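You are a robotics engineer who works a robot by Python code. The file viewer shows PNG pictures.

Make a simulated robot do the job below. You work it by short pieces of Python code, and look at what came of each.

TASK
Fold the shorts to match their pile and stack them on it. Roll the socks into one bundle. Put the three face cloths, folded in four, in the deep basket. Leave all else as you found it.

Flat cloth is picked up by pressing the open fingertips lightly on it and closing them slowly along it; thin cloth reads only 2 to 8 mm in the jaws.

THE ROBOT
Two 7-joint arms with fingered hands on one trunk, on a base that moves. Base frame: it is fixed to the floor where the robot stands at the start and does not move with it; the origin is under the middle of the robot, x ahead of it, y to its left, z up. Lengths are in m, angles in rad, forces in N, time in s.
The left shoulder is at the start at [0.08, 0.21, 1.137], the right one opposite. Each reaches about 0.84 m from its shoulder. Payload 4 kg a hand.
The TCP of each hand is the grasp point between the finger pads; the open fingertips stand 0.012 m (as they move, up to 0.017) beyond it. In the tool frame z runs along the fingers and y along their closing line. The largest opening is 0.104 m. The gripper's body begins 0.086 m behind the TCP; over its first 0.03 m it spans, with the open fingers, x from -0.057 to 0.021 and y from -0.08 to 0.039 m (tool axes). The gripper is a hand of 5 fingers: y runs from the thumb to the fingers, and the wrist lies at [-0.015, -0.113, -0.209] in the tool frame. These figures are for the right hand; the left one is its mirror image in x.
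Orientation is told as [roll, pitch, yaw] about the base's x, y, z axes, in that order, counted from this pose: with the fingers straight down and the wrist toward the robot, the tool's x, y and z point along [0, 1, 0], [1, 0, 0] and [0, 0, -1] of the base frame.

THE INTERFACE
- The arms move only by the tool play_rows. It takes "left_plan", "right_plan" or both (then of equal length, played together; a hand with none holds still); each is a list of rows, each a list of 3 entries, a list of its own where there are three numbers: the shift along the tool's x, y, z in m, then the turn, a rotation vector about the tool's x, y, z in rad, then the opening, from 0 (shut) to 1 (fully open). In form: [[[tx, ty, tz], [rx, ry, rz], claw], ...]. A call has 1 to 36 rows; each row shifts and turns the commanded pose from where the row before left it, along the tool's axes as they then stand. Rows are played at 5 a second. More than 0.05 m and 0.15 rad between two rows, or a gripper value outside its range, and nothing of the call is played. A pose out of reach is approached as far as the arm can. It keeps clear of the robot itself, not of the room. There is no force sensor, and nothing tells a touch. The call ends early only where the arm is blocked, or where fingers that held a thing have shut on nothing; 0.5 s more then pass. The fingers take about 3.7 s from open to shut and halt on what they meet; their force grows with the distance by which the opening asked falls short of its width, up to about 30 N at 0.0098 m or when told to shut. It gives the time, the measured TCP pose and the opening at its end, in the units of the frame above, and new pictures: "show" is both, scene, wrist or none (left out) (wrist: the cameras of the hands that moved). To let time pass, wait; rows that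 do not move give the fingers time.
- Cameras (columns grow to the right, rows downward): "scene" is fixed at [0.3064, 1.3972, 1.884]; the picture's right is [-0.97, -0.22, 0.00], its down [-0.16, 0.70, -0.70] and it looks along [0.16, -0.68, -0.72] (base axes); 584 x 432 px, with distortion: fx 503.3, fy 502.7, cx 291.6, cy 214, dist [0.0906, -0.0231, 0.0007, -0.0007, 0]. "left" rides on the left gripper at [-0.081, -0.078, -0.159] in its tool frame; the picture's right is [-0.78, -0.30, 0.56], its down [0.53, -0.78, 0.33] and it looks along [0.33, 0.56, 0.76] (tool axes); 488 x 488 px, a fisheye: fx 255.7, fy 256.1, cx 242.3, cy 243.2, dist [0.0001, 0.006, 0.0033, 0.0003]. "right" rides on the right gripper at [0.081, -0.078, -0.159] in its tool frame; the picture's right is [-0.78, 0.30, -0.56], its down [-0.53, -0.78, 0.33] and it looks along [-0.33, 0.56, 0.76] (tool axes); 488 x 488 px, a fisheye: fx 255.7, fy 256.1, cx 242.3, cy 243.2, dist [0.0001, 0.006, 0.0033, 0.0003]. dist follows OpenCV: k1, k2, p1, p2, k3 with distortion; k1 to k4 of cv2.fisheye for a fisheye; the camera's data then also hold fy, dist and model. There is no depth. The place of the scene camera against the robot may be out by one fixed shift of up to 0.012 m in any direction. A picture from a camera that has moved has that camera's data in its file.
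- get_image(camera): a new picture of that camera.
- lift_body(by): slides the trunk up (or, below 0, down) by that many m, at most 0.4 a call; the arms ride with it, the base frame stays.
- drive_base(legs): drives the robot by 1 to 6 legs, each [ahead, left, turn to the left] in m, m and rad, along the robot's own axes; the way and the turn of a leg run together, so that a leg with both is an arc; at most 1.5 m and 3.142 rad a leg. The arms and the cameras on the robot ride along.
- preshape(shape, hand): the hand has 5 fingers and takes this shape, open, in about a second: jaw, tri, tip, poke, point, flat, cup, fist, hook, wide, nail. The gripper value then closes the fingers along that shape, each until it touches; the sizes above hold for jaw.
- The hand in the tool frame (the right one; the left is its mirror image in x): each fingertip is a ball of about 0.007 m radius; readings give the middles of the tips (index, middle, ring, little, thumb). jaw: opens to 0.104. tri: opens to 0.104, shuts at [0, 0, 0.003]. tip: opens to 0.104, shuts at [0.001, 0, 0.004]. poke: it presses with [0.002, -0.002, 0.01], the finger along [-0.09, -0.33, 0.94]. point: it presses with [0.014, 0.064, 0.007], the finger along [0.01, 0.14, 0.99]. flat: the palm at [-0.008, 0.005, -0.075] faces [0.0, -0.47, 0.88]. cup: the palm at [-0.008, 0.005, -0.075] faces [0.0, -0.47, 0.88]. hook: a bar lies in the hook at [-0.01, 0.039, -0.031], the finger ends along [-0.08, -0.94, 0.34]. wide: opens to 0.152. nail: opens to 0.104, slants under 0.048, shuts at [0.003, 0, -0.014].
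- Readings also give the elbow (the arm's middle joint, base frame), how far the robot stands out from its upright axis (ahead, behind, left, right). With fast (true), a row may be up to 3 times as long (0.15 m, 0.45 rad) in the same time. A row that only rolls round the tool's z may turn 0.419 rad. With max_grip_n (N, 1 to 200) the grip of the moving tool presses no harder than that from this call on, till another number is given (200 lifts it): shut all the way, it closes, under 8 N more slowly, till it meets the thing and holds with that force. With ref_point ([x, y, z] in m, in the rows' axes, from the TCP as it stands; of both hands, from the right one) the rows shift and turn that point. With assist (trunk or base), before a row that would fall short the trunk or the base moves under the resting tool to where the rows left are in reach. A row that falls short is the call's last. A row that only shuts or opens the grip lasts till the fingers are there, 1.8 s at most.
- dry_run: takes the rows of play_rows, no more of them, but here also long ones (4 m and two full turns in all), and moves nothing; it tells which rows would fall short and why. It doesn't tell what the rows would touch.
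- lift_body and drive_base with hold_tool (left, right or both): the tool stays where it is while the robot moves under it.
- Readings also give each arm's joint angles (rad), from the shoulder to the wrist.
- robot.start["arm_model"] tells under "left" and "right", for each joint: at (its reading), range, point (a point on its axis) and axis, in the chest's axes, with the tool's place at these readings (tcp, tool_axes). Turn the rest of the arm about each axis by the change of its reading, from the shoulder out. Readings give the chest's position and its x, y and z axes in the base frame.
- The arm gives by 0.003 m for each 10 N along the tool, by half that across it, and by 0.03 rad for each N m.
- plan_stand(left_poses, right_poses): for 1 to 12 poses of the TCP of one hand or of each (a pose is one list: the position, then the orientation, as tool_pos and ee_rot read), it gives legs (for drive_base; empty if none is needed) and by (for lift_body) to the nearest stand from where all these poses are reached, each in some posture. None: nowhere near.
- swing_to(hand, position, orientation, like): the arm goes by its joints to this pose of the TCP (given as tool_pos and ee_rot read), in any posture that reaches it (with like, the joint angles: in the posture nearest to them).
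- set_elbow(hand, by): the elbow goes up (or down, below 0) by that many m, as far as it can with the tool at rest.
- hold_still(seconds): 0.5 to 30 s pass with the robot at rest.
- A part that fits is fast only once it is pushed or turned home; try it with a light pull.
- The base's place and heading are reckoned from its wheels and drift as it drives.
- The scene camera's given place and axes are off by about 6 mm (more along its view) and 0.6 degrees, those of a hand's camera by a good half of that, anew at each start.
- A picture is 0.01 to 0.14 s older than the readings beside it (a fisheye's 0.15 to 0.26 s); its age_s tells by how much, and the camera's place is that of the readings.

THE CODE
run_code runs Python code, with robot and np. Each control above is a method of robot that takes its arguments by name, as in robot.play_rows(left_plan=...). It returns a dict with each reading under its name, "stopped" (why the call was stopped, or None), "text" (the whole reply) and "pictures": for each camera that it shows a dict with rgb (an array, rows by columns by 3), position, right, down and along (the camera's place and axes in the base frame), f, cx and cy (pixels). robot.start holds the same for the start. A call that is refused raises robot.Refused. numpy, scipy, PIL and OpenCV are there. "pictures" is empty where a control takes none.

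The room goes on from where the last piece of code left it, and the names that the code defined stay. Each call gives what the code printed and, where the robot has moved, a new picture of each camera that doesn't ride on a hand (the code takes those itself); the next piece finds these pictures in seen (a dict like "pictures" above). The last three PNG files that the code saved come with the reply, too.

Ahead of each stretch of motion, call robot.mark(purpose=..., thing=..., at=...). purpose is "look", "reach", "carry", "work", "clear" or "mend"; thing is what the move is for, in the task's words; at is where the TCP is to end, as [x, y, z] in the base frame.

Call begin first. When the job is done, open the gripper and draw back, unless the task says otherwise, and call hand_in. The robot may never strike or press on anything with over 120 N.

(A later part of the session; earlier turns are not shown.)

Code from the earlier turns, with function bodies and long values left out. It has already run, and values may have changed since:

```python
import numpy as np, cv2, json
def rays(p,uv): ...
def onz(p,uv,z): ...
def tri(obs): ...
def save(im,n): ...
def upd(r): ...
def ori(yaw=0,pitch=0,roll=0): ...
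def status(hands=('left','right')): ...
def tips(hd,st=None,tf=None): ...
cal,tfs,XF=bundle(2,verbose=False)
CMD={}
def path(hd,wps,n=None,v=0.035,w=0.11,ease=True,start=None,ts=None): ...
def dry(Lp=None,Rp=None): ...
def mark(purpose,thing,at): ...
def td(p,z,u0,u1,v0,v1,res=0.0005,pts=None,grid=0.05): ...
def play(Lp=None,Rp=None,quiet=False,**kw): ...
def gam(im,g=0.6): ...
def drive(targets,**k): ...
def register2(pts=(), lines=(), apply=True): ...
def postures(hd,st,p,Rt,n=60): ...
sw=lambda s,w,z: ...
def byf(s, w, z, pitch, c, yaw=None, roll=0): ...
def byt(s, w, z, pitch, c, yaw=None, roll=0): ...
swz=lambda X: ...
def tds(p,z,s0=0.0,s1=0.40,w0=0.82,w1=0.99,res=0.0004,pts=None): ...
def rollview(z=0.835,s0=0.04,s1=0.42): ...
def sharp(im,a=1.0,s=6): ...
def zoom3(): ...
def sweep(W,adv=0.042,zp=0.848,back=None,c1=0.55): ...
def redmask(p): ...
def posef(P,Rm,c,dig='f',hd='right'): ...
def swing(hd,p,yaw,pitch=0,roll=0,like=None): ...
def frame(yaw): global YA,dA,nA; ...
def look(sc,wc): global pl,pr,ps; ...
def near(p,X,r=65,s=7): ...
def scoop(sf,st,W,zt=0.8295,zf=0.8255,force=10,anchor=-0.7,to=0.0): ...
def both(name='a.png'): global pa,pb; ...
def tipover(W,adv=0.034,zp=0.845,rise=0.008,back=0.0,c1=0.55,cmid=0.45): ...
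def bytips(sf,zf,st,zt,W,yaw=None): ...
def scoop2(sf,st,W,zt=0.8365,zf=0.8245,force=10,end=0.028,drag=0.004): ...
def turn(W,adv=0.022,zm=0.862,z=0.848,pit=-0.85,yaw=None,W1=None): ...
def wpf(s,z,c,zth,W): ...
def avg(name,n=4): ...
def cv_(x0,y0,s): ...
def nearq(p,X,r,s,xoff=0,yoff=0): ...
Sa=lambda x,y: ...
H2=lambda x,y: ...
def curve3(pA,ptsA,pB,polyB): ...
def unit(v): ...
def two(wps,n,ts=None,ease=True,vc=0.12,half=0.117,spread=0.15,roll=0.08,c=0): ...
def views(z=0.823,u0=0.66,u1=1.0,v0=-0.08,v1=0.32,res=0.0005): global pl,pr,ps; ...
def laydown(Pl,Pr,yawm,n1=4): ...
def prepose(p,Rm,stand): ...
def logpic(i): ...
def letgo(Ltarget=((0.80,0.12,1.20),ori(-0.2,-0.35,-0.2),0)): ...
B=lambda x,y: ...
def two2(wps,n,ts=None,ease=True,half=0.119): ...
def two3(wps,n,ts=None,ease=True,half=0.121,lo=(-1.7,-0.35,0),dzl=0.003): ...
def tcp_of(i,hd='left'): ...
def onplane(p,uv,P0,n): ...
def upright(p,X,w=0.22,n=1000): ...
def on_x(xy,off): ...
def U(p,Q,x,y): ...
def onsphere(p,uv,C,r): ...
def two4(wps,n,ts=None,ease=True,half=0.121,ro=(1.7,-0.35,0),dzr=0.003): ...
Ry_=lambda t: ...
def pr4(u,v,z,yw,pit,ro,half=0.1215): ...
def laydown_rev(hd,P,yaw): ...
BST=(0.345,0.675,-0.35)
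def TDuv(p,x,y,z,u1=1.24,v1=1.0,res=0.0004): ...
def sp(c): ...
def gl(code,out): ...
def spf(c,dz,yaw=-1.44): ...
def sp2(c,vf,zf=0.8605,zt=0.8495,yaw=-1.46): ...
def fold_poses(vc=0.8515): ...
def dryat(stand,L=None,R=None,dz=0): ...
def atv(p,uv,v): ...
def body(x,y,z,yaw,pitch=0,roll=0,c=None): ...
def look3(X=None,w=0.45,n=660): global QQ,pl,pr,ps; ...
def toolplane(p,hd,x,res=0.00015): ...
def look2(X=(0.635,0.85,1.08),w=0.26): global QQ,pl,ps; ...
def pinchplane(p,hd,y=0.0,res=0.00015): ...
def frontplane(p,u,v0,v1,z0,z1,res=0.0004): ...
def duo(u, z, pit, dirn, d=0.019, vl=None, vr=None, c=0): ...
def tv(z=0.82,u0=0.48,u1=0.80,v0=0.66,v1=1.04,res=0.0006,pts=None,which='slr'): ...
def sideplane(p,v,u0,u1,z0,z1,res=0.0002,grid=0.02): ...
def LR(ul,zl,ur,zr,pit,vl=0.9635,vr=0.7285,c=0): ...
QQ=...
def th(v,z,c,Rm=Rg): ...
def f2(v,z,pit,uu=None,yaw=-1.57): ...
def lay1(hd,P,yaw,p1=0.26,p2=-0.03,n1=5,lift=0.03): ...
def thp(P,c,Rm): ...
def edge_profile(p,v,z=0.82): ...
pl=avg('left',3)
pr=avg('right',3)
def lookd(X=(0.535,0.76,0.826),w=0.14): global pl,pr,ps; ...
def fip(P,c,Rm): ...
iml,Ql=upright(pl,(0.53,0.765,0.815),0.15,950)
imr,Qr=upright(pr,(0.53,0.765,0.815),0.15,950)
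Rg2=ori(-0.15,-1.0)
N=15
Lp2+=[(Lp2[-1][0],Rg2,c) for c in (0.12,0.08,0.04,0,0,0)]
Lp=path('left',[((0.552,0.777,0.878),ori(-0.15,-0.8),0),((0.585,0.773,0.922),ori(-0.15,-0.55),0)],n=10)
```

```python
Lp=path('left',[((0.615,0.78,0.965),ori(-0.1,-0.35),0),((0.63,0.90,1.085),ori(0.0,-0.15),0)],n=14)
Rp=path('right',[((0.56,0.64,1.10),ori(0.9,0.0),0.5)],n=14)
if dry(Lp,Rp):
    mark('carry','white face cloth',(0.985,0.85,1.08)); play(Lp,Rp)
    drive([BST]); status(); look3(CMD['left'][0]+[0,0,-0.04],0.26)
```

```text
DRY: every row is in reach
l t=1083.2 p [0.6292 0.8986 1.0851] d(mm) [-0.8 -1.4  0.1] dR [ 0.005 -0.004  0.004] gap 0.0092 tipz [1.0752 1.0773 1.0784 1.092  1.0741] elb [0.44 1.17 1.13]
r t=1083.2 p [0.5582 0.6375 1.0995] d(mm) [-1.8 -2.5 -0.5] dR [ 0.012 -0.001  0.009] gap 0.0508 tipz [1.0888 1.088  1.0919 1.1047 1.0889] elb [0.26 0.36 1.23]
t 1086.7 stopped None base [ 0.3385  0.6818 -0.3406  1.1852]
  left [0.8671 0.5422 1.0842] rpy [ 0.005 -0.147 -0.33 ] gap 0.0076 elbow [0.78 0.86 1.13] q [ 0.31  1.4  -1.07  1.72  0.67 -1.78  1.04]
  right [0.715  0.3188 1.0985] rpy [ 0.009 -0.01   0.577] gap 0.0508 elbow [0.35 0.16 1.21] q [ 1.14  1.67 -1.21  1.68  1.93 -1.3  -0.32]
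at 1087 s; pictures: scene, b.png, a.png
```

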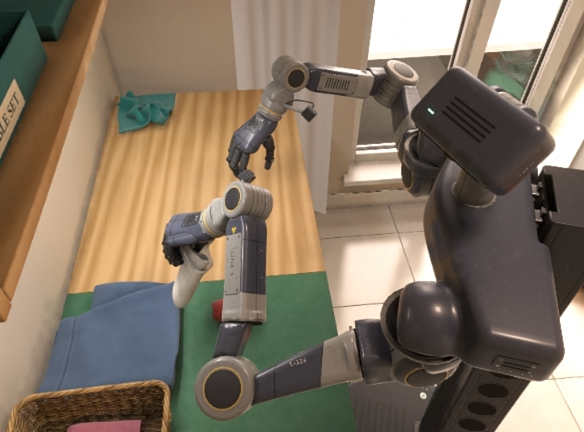

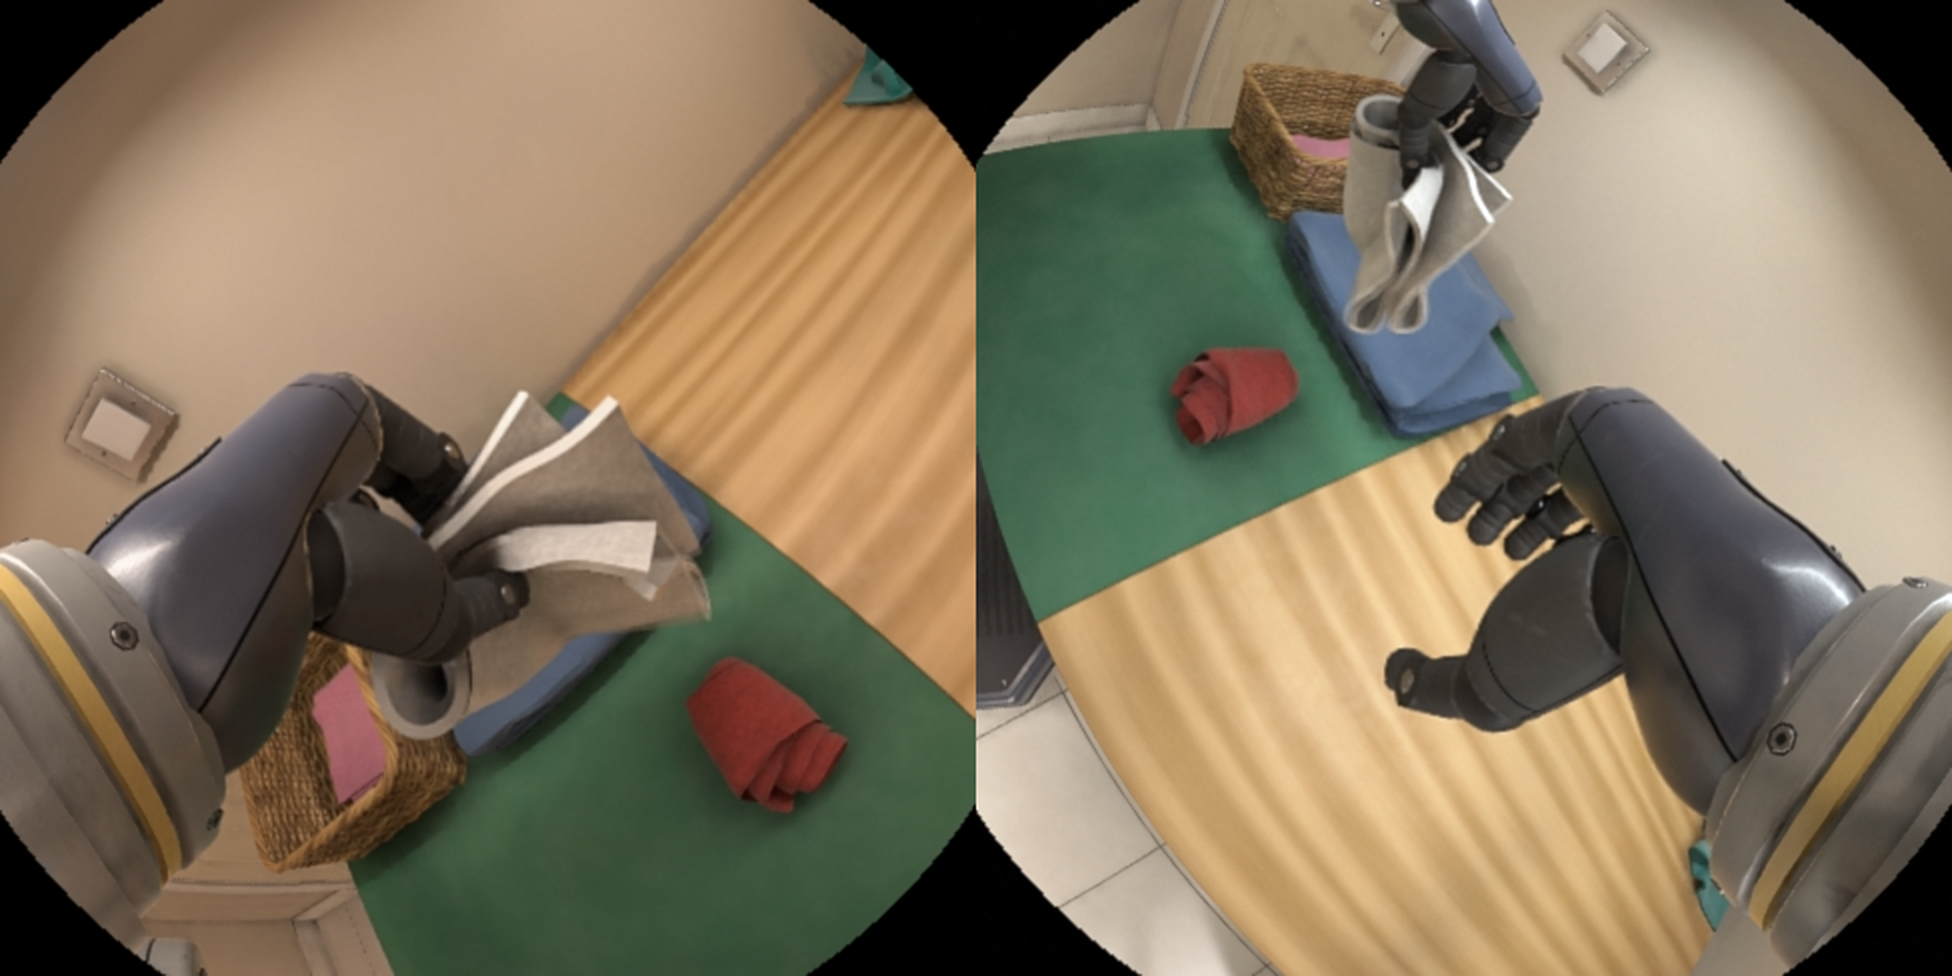

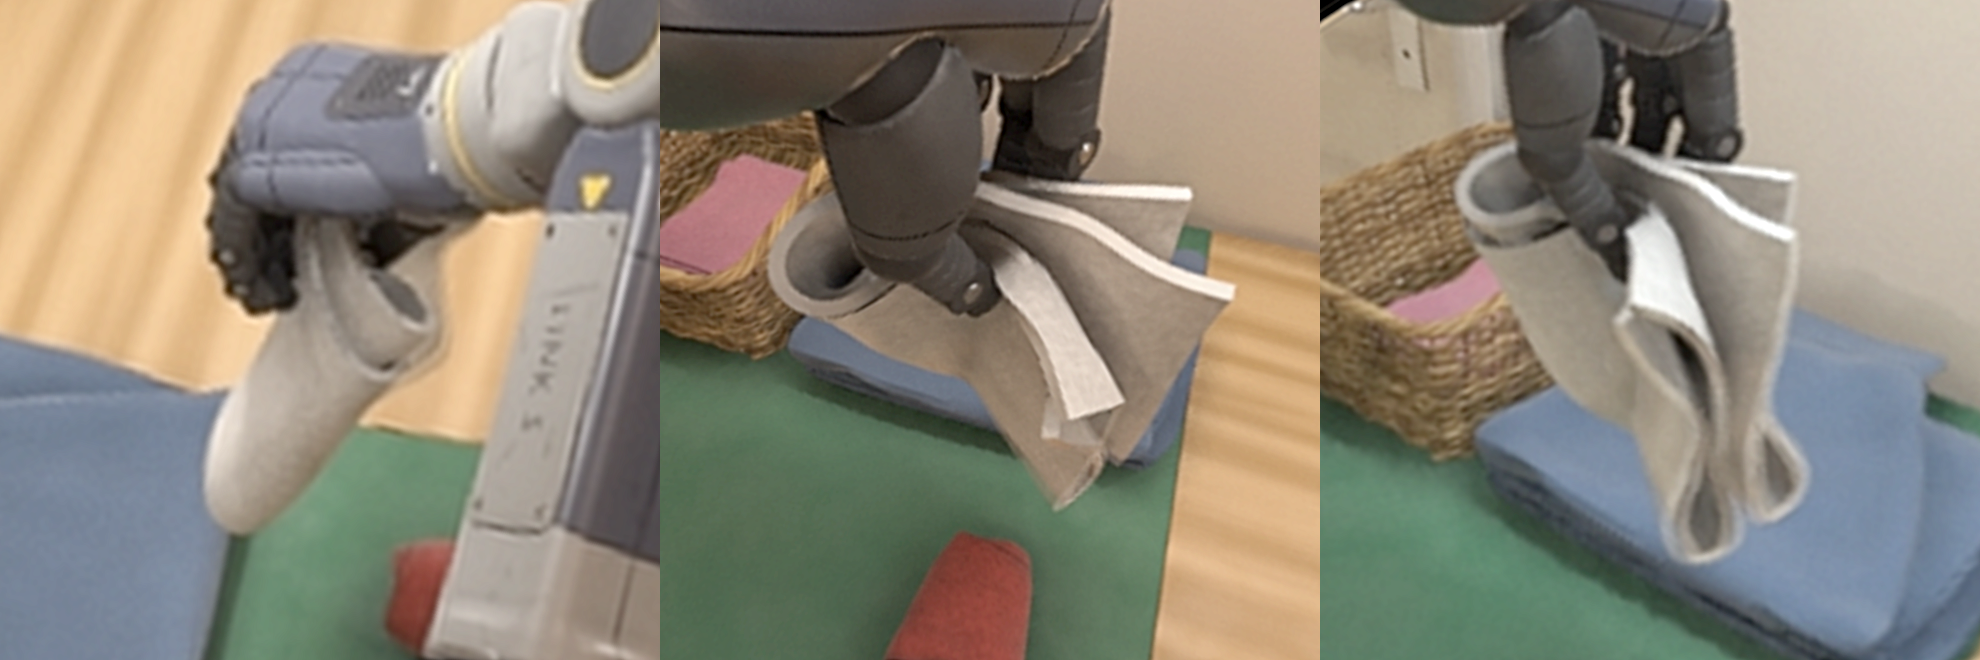

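```python
register2(pts=[(pr,H2(1040-976,622),XF['matn']),(pr,H2(1535-976,395),XF['matf']),(pl,H2(566,392),XF['matf']),(pl,H2(845,104),XF['gc'])],lines=[(pl,H2(970,716),1,0.417,0.82),(pr,H2(1100-976,137),1,0.967,0.82)])
status()
Lp=path('left',[((0.955,0.77,1.09),ori(-0.15,-0.1),0),((0.988,0.848,1.07),ori(-0.1,-0.02),0),((0.990,0.848,0.975),ori(-0.1,0.02),0)],n=20)
Rp=path('right',[((0.87,0.575,1.12),ori(0.8,0.1),0.5)],n=20)
if dry(Lp,Rp):
    mark('carry','white face cloth',(1.092,0.848,0.87)); play(Lp,Rp)
    look3((1.02,0.85,0.90),0.32)
```

```text
reg [-0.0007 -0.0001  0.0028] res [-0.7  0.4  2.  -0.3 -1.6 -0.4  0.2 -0.6  0.7 -1. ]
t 1086.7 stopped None base [ 0.3411  0.6808 -0.3434  1.1852]
  left [0.8693 0.5397 1.0842] rpy [ 0.005 -0.147 -0.332] gap 0.0076 elbow [0.78 0.86 1.13] q [ 0.31  1.4  -1.07  1.72  0.67 -1.78  1.04]
  right [0.7166 0.3167 1.0985] rpy [ 0.009 -0.01   0.575] gap 0.0508 elbow [0.36 0.15 1.21] q [ 1.14  1.67 -1.21  1.68  1.93 -1.3  -0.32]
DRY: every row is in reach
l t=1092.5 p [0.9879 0.8482 0.9773] d(mm) [-2.1  0.2  2.3] dR [-0.003 -0.011  0.003] gap 0.0076 tipz [0.9667 0.9676 0.9694 0.9822 0.9687] elb [0.67 1.03 1.03]
r t=1092.5 p [0.8644 0.5757 1.123 ] d(mm) [-5.6  0.7  3. ] dR [ 0.006 -0.003  0.008] gap 0.0508 tipz [1.1089 1.1083 1.1122 1.1247 1.1159] elb [0.6  0.3  1.26]
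at 1093 s; pictures: scene, b.png, a.png
```

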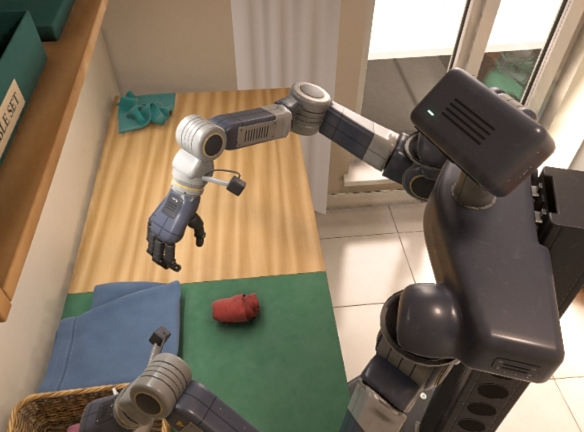

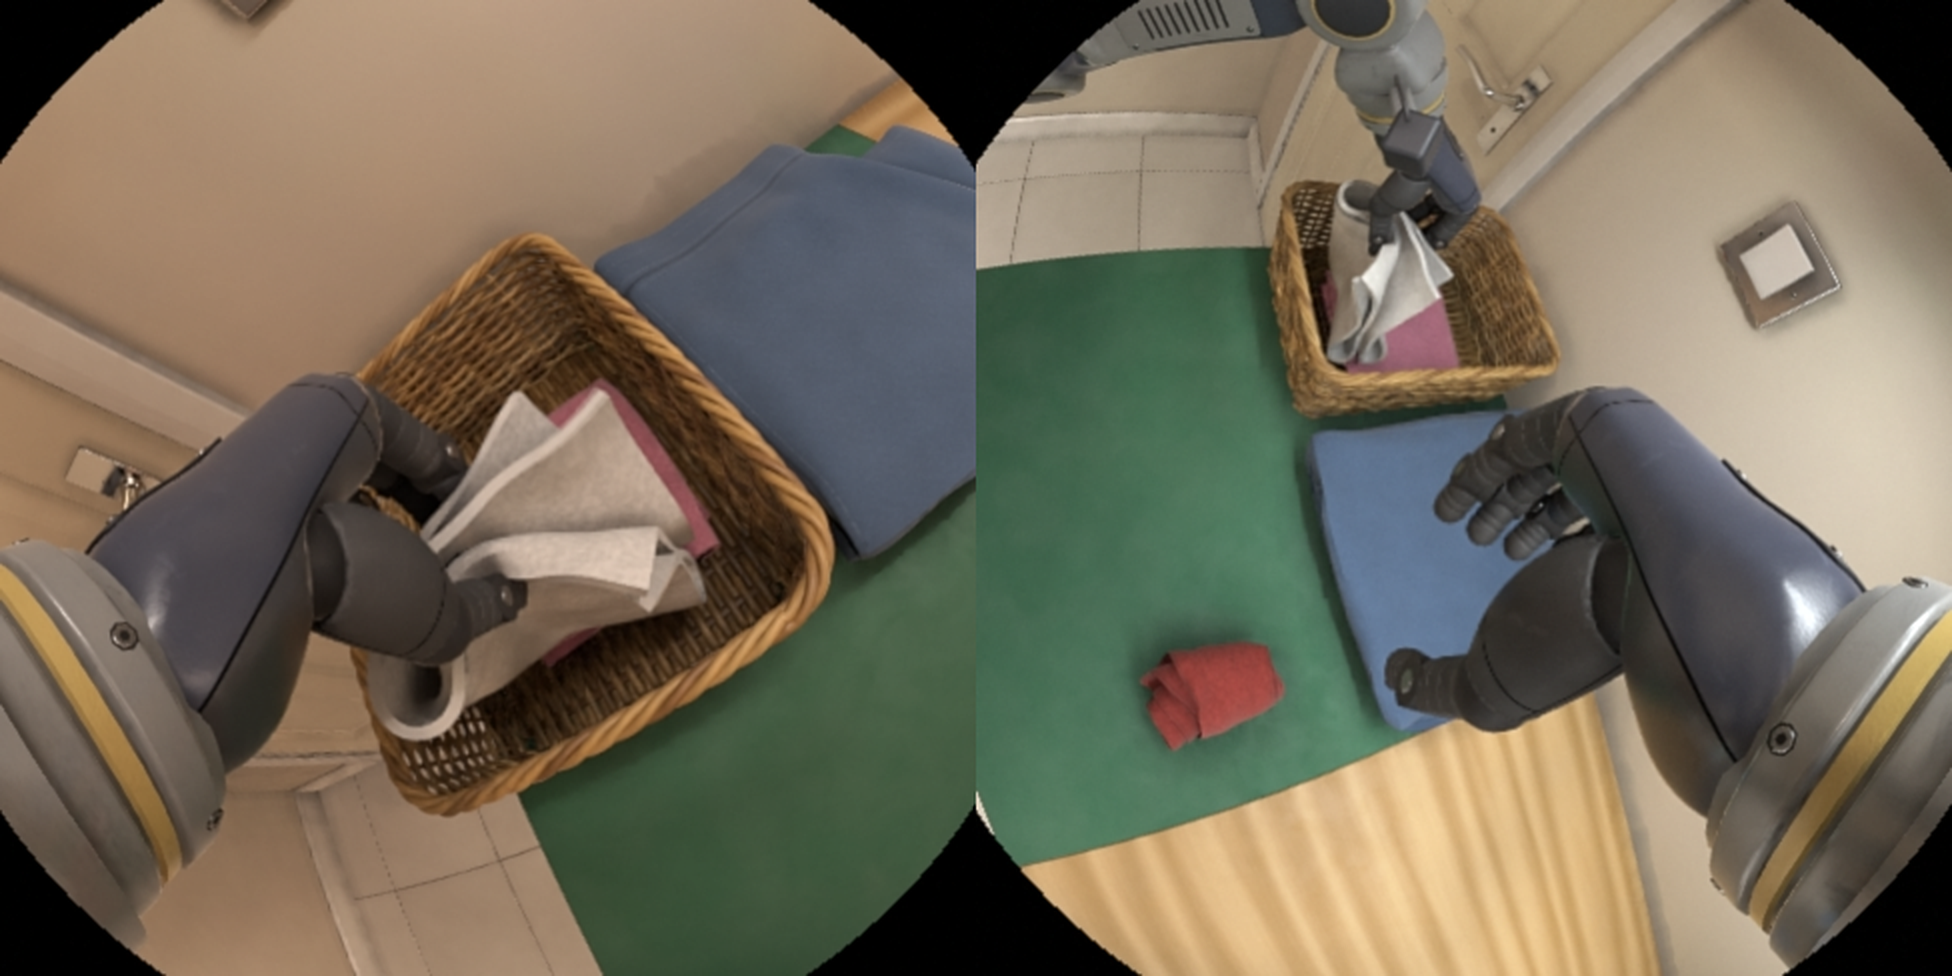

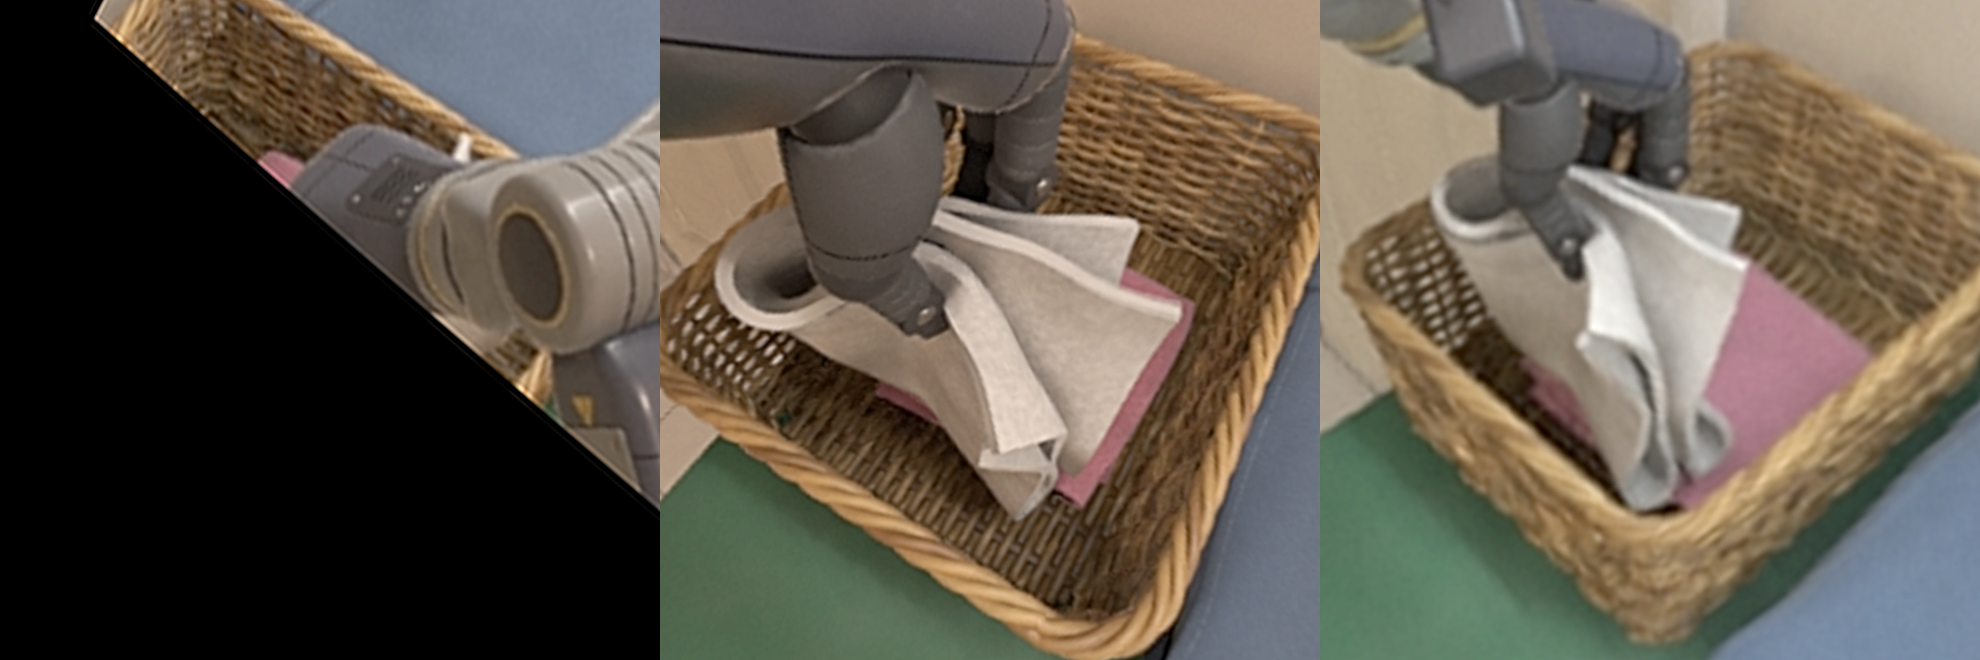

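```python
print('near loop',tri([(pl,U(pl,QQ[1],360,517)),(pr,U(pr,QQ[2],325,508))]))
print('far loop',tri([(pl,U(pl,QQ[1],412,472)),(pr,U(pr,QQ[2],385,472))]))
print('c1',tri([(pl,U(pl,QQ[1],521,314)),(pr,U(pr,QQ[2],427,265))]),'c2',tri([(pl,U(pl,QQ[1],476,222)),(pr,U(pr,QQ[2],420,210))]))
print('c3',tri([(pl,U(pl,QQ[1],338,450)),(pr,U(pr,QQ[2],270,332))]))
for xy in[(420,505),(532,300),(217,393)]: print(onz(pl,U(pl,QQ[1],*xy),0.84))
print(onz(pr,U(pr,QQ[2],430,255),0.84),onz(pr,U(pr,QQ[2],212,365),0.84))
```

```text
near loop (array([0.9605, 0.7951, 0.8661]), [0.0025, 0.0025])
far loop (array([0.988, 0.784, 0.878]), [0.0025, 0.0025])
c1 (array([0.9973, 0.7756, 1.007 ]), [0.001, 0.001]) c2 (array([1.0198, 0.7991, 1.007 ]), [0.0, 0.0])
c3 (array([0.9421, 0.8007, 0.9935]), [0.0002, 0.0002])
[[0.9851 0.7748 0.84  ]]
[[1.1354 0.7713 0.84  ]]
[[0.9814 0.9021 0.84  ]]
[[1.1456 0.8939 0.84  ]] [[0.9951 0.9166 0.84  ]]
at 1093 s; pictures: none, as the robot has not moved
```

```python
def bk(u,z,pit,v=0.846,yaw=-0.08): return (np.array([u,v,z]),ori(yaw,pit),0)
Lp=path('left',[bk(1.0,0.958,0.08),bk(1.035,0.945,0.2),bk(1.070,0.922,0.27),bk(1.090,0.895,0.28),bk(1.097,0.877,0.26)],n=16)
if dry(Lp,None):
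    play(Lp,None); upd(robot.hold_still(seconds=0.5)); look3((1.06,0.85,0.87),0.3)
```

```text
DRY: every row is in reach
l t=1097.2 p [1.0955 0.8468 0.8794] d(mm) [-1.5  0.8  2.4] dR [-0.001 -0.009  0.003] gap 0.0076 tipz [0.866  0.8672 0.8701 0.8823 0.873 ] elb [0.75 0.95 1.08]
at 1098 s; pictures: scene, b.png, a.png
```

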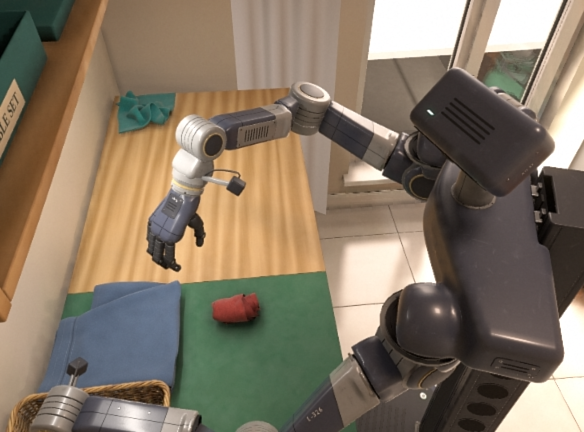

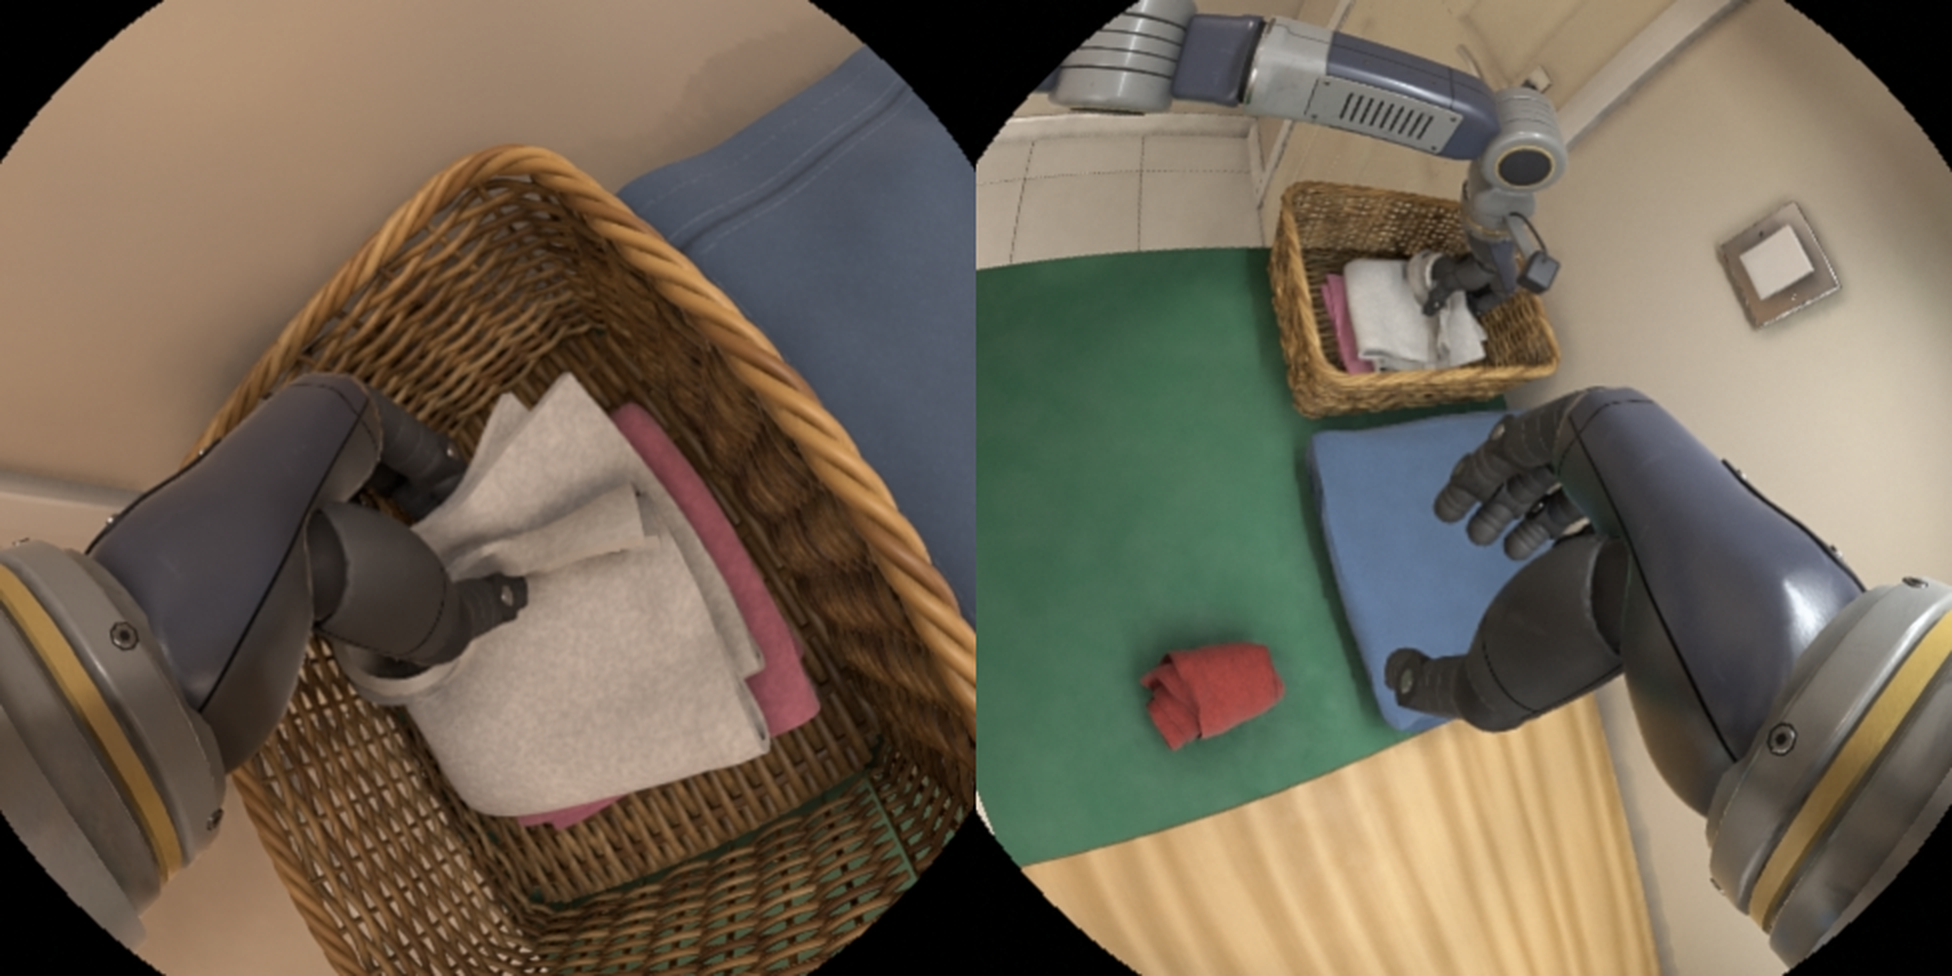

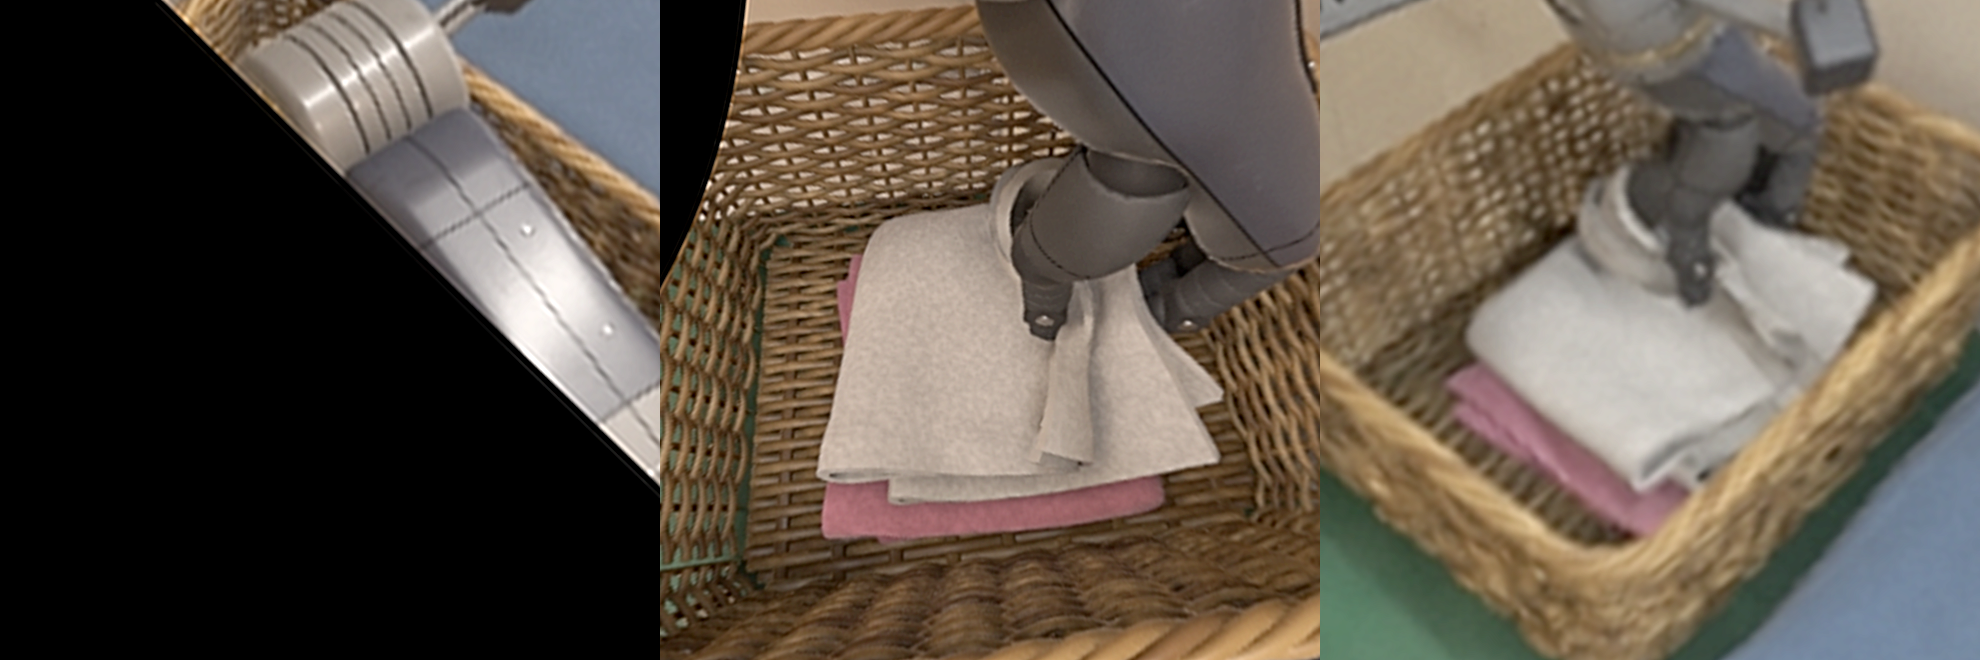

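```python
R1=ori(-0.08,0.26); a=(np.array([1.099,0.846,0.870]),R1,0.0); T=a[0]+R1@np.array([0,-0.012,0.003])
Lp=path('left',[a],n=3)
Lp+=path('left',[posef(T+[0.001,0,0.001],ori(-0.08,0.08),0.22,'t','left'),posef(T+[0.002,0,0.001],ori(-0.08,-0.08),0.40,'t','left')],n=9,start=a,ease=False,ts=[0.5,1])
p,Rm,c=Lp[-1]; print(p,[ (p+Rm@np.array(q)).round(3) for q in([0.011,0.007+0.052*c,0.004],[0.011,0.058,-0.035],[0.011,0.05,-0.08])])
if dry(Lp,None):
    mark('clear','white face cloth',Lp[-1][0]); play(Lp,None); upd(robot.hold_still(seconds=0.5)); look3((1.07,0.85,0.87),0.26); print(tips('left').round(4))
```

```text
[1.117  0.8447 0.8765] [array([1.146, 0.853, 0.875]), array([1.173, 0.851, 0.916]), array([1.161, 0.852, 0.96 ])]
DRY: every row is in reach
l t=1100.8 p [1.1149 0.8452 0.8789] d(mm) [-2.2  0.5  2.4] dR [-0.002 -0.006  0.003] gap 0.0422 tipz [0.8702 0.8698 0.8744 0.8863 0.8663] elb [0.71 0.98 1.03]
[[1.1425 0.8374 0.8772]
 [1.144  0.8538 0.8768]
 [1.1452 0.8709 0.8814]
 [1.1466 0.8854 0.8933]
 [1.0859 0.8477 0.8733]]
at 1101 s; pictures: scene, b.png, a.png
```

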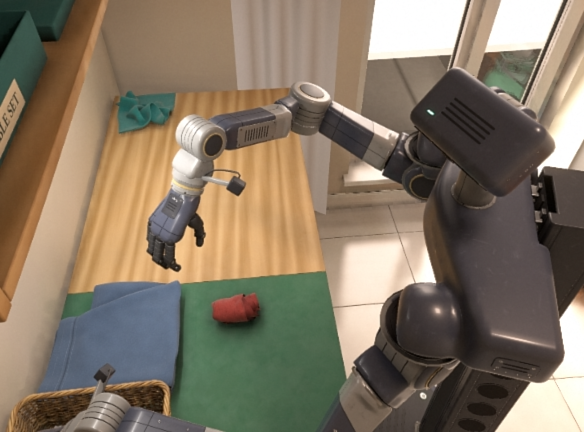

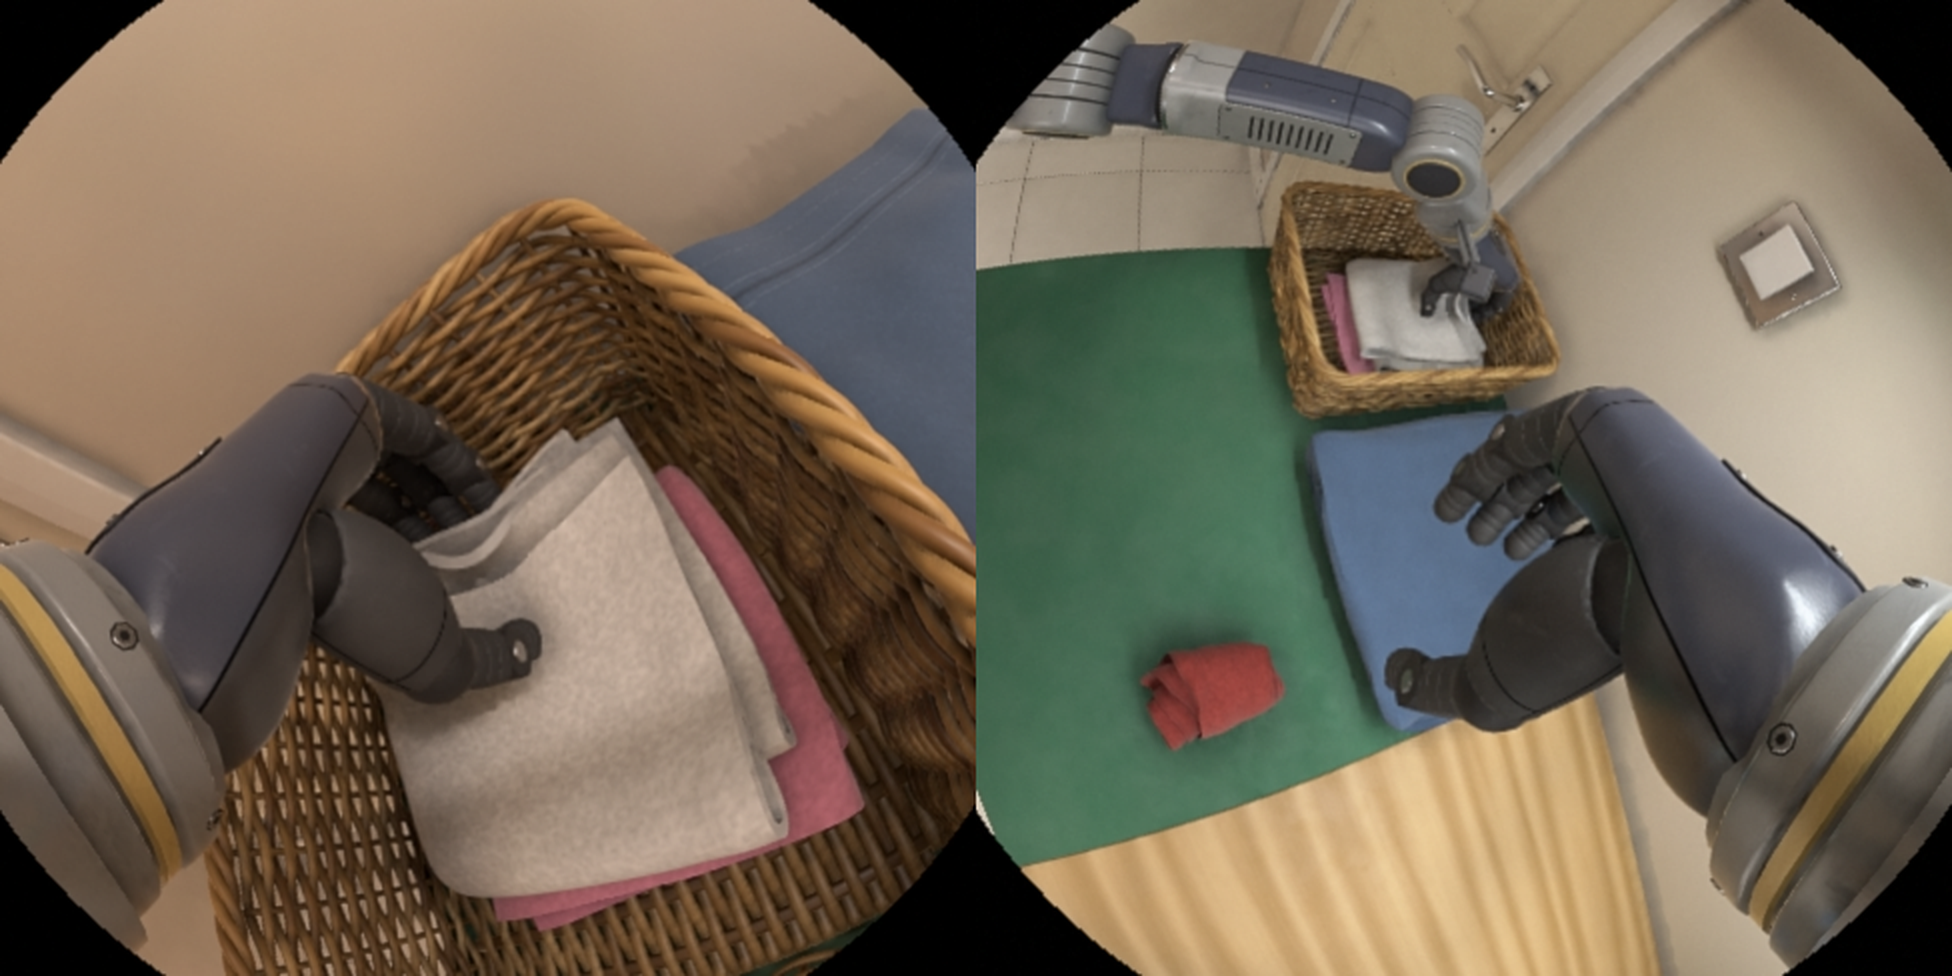

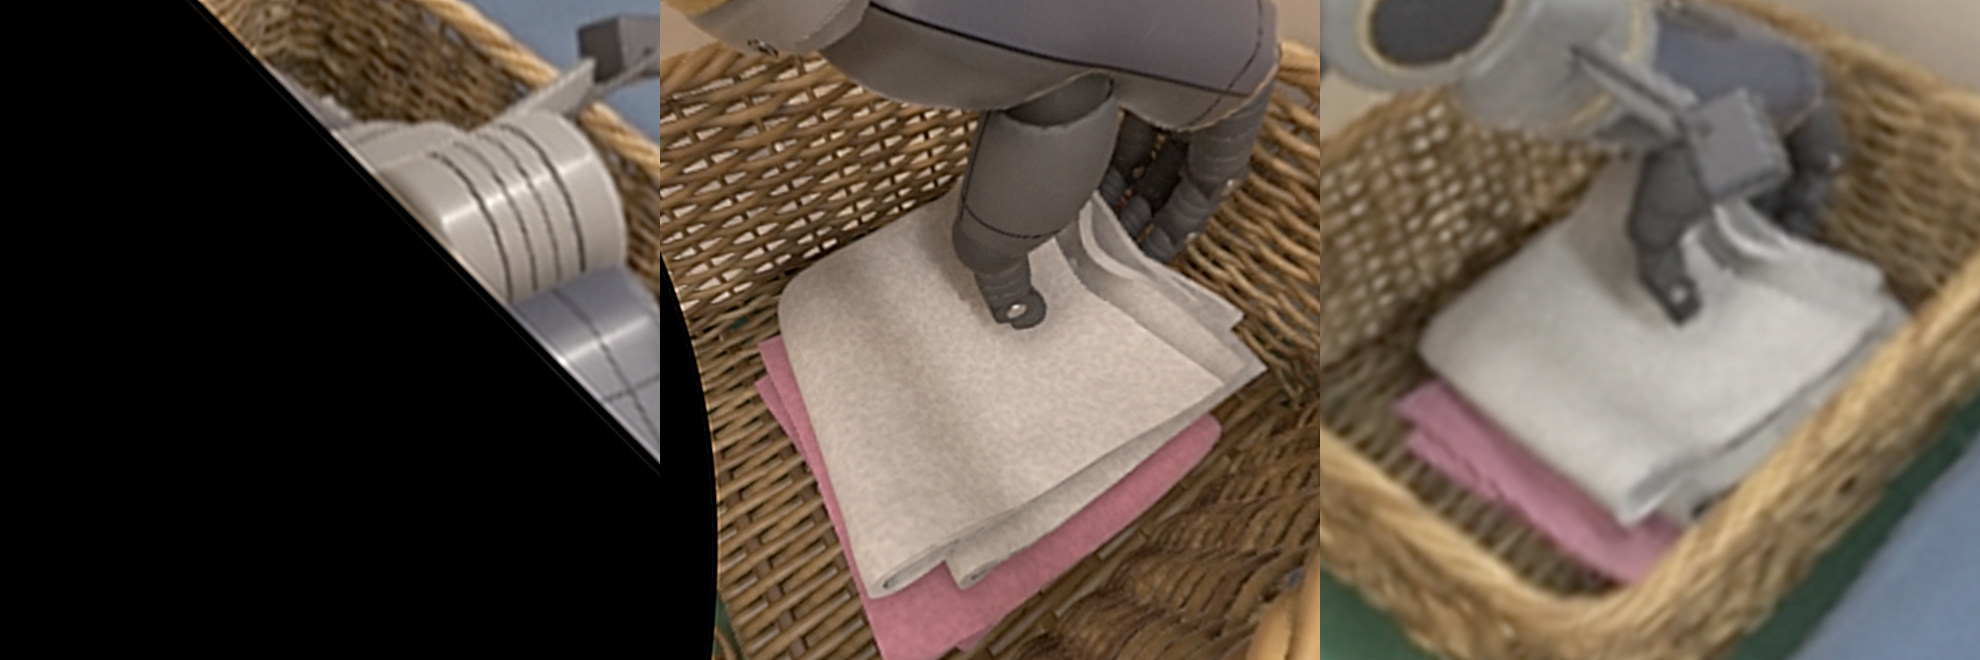

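```python
p,Rm=CMD['left']
Lp=path('left',[(p+[0.003,0,0.03],ori(-0.08,-0.03),0.42),(p+[-0.005,0,0.09],ori(-0.1,0.0),0.42),((1.04,0.85,1.04),ori(-0.2,0.05),0.42)],n=13)
if dry(Lp,None):
    mark('clear','white face cloth',Lp[-1][0]); play(Lp,None); upd(robot.hold_still(seconds=0.5)); look3((1.07,0.85,0.86),0.3)
    save(np.hstack([gam(td(p_,0.86,0.92,1.21,0.72,0.98,res=0.0003),0.8) for p_ in (pl,pr)]),'c.png')
```

```text
DRY: every row is in reach
l t=1104.2 p [1.0368 0.85   1.0431] d(mm) [-3.2 -0.   3.1] dR [ 0.002 -0.006  0.006] gap 0.0442 tipz [1.0309 1.0307 1.0342 1.0471 1.0344] elb [0.72 1.02 1.1 ]
at 1105 s; pictures: scene, b.png, a.png, c.png
```

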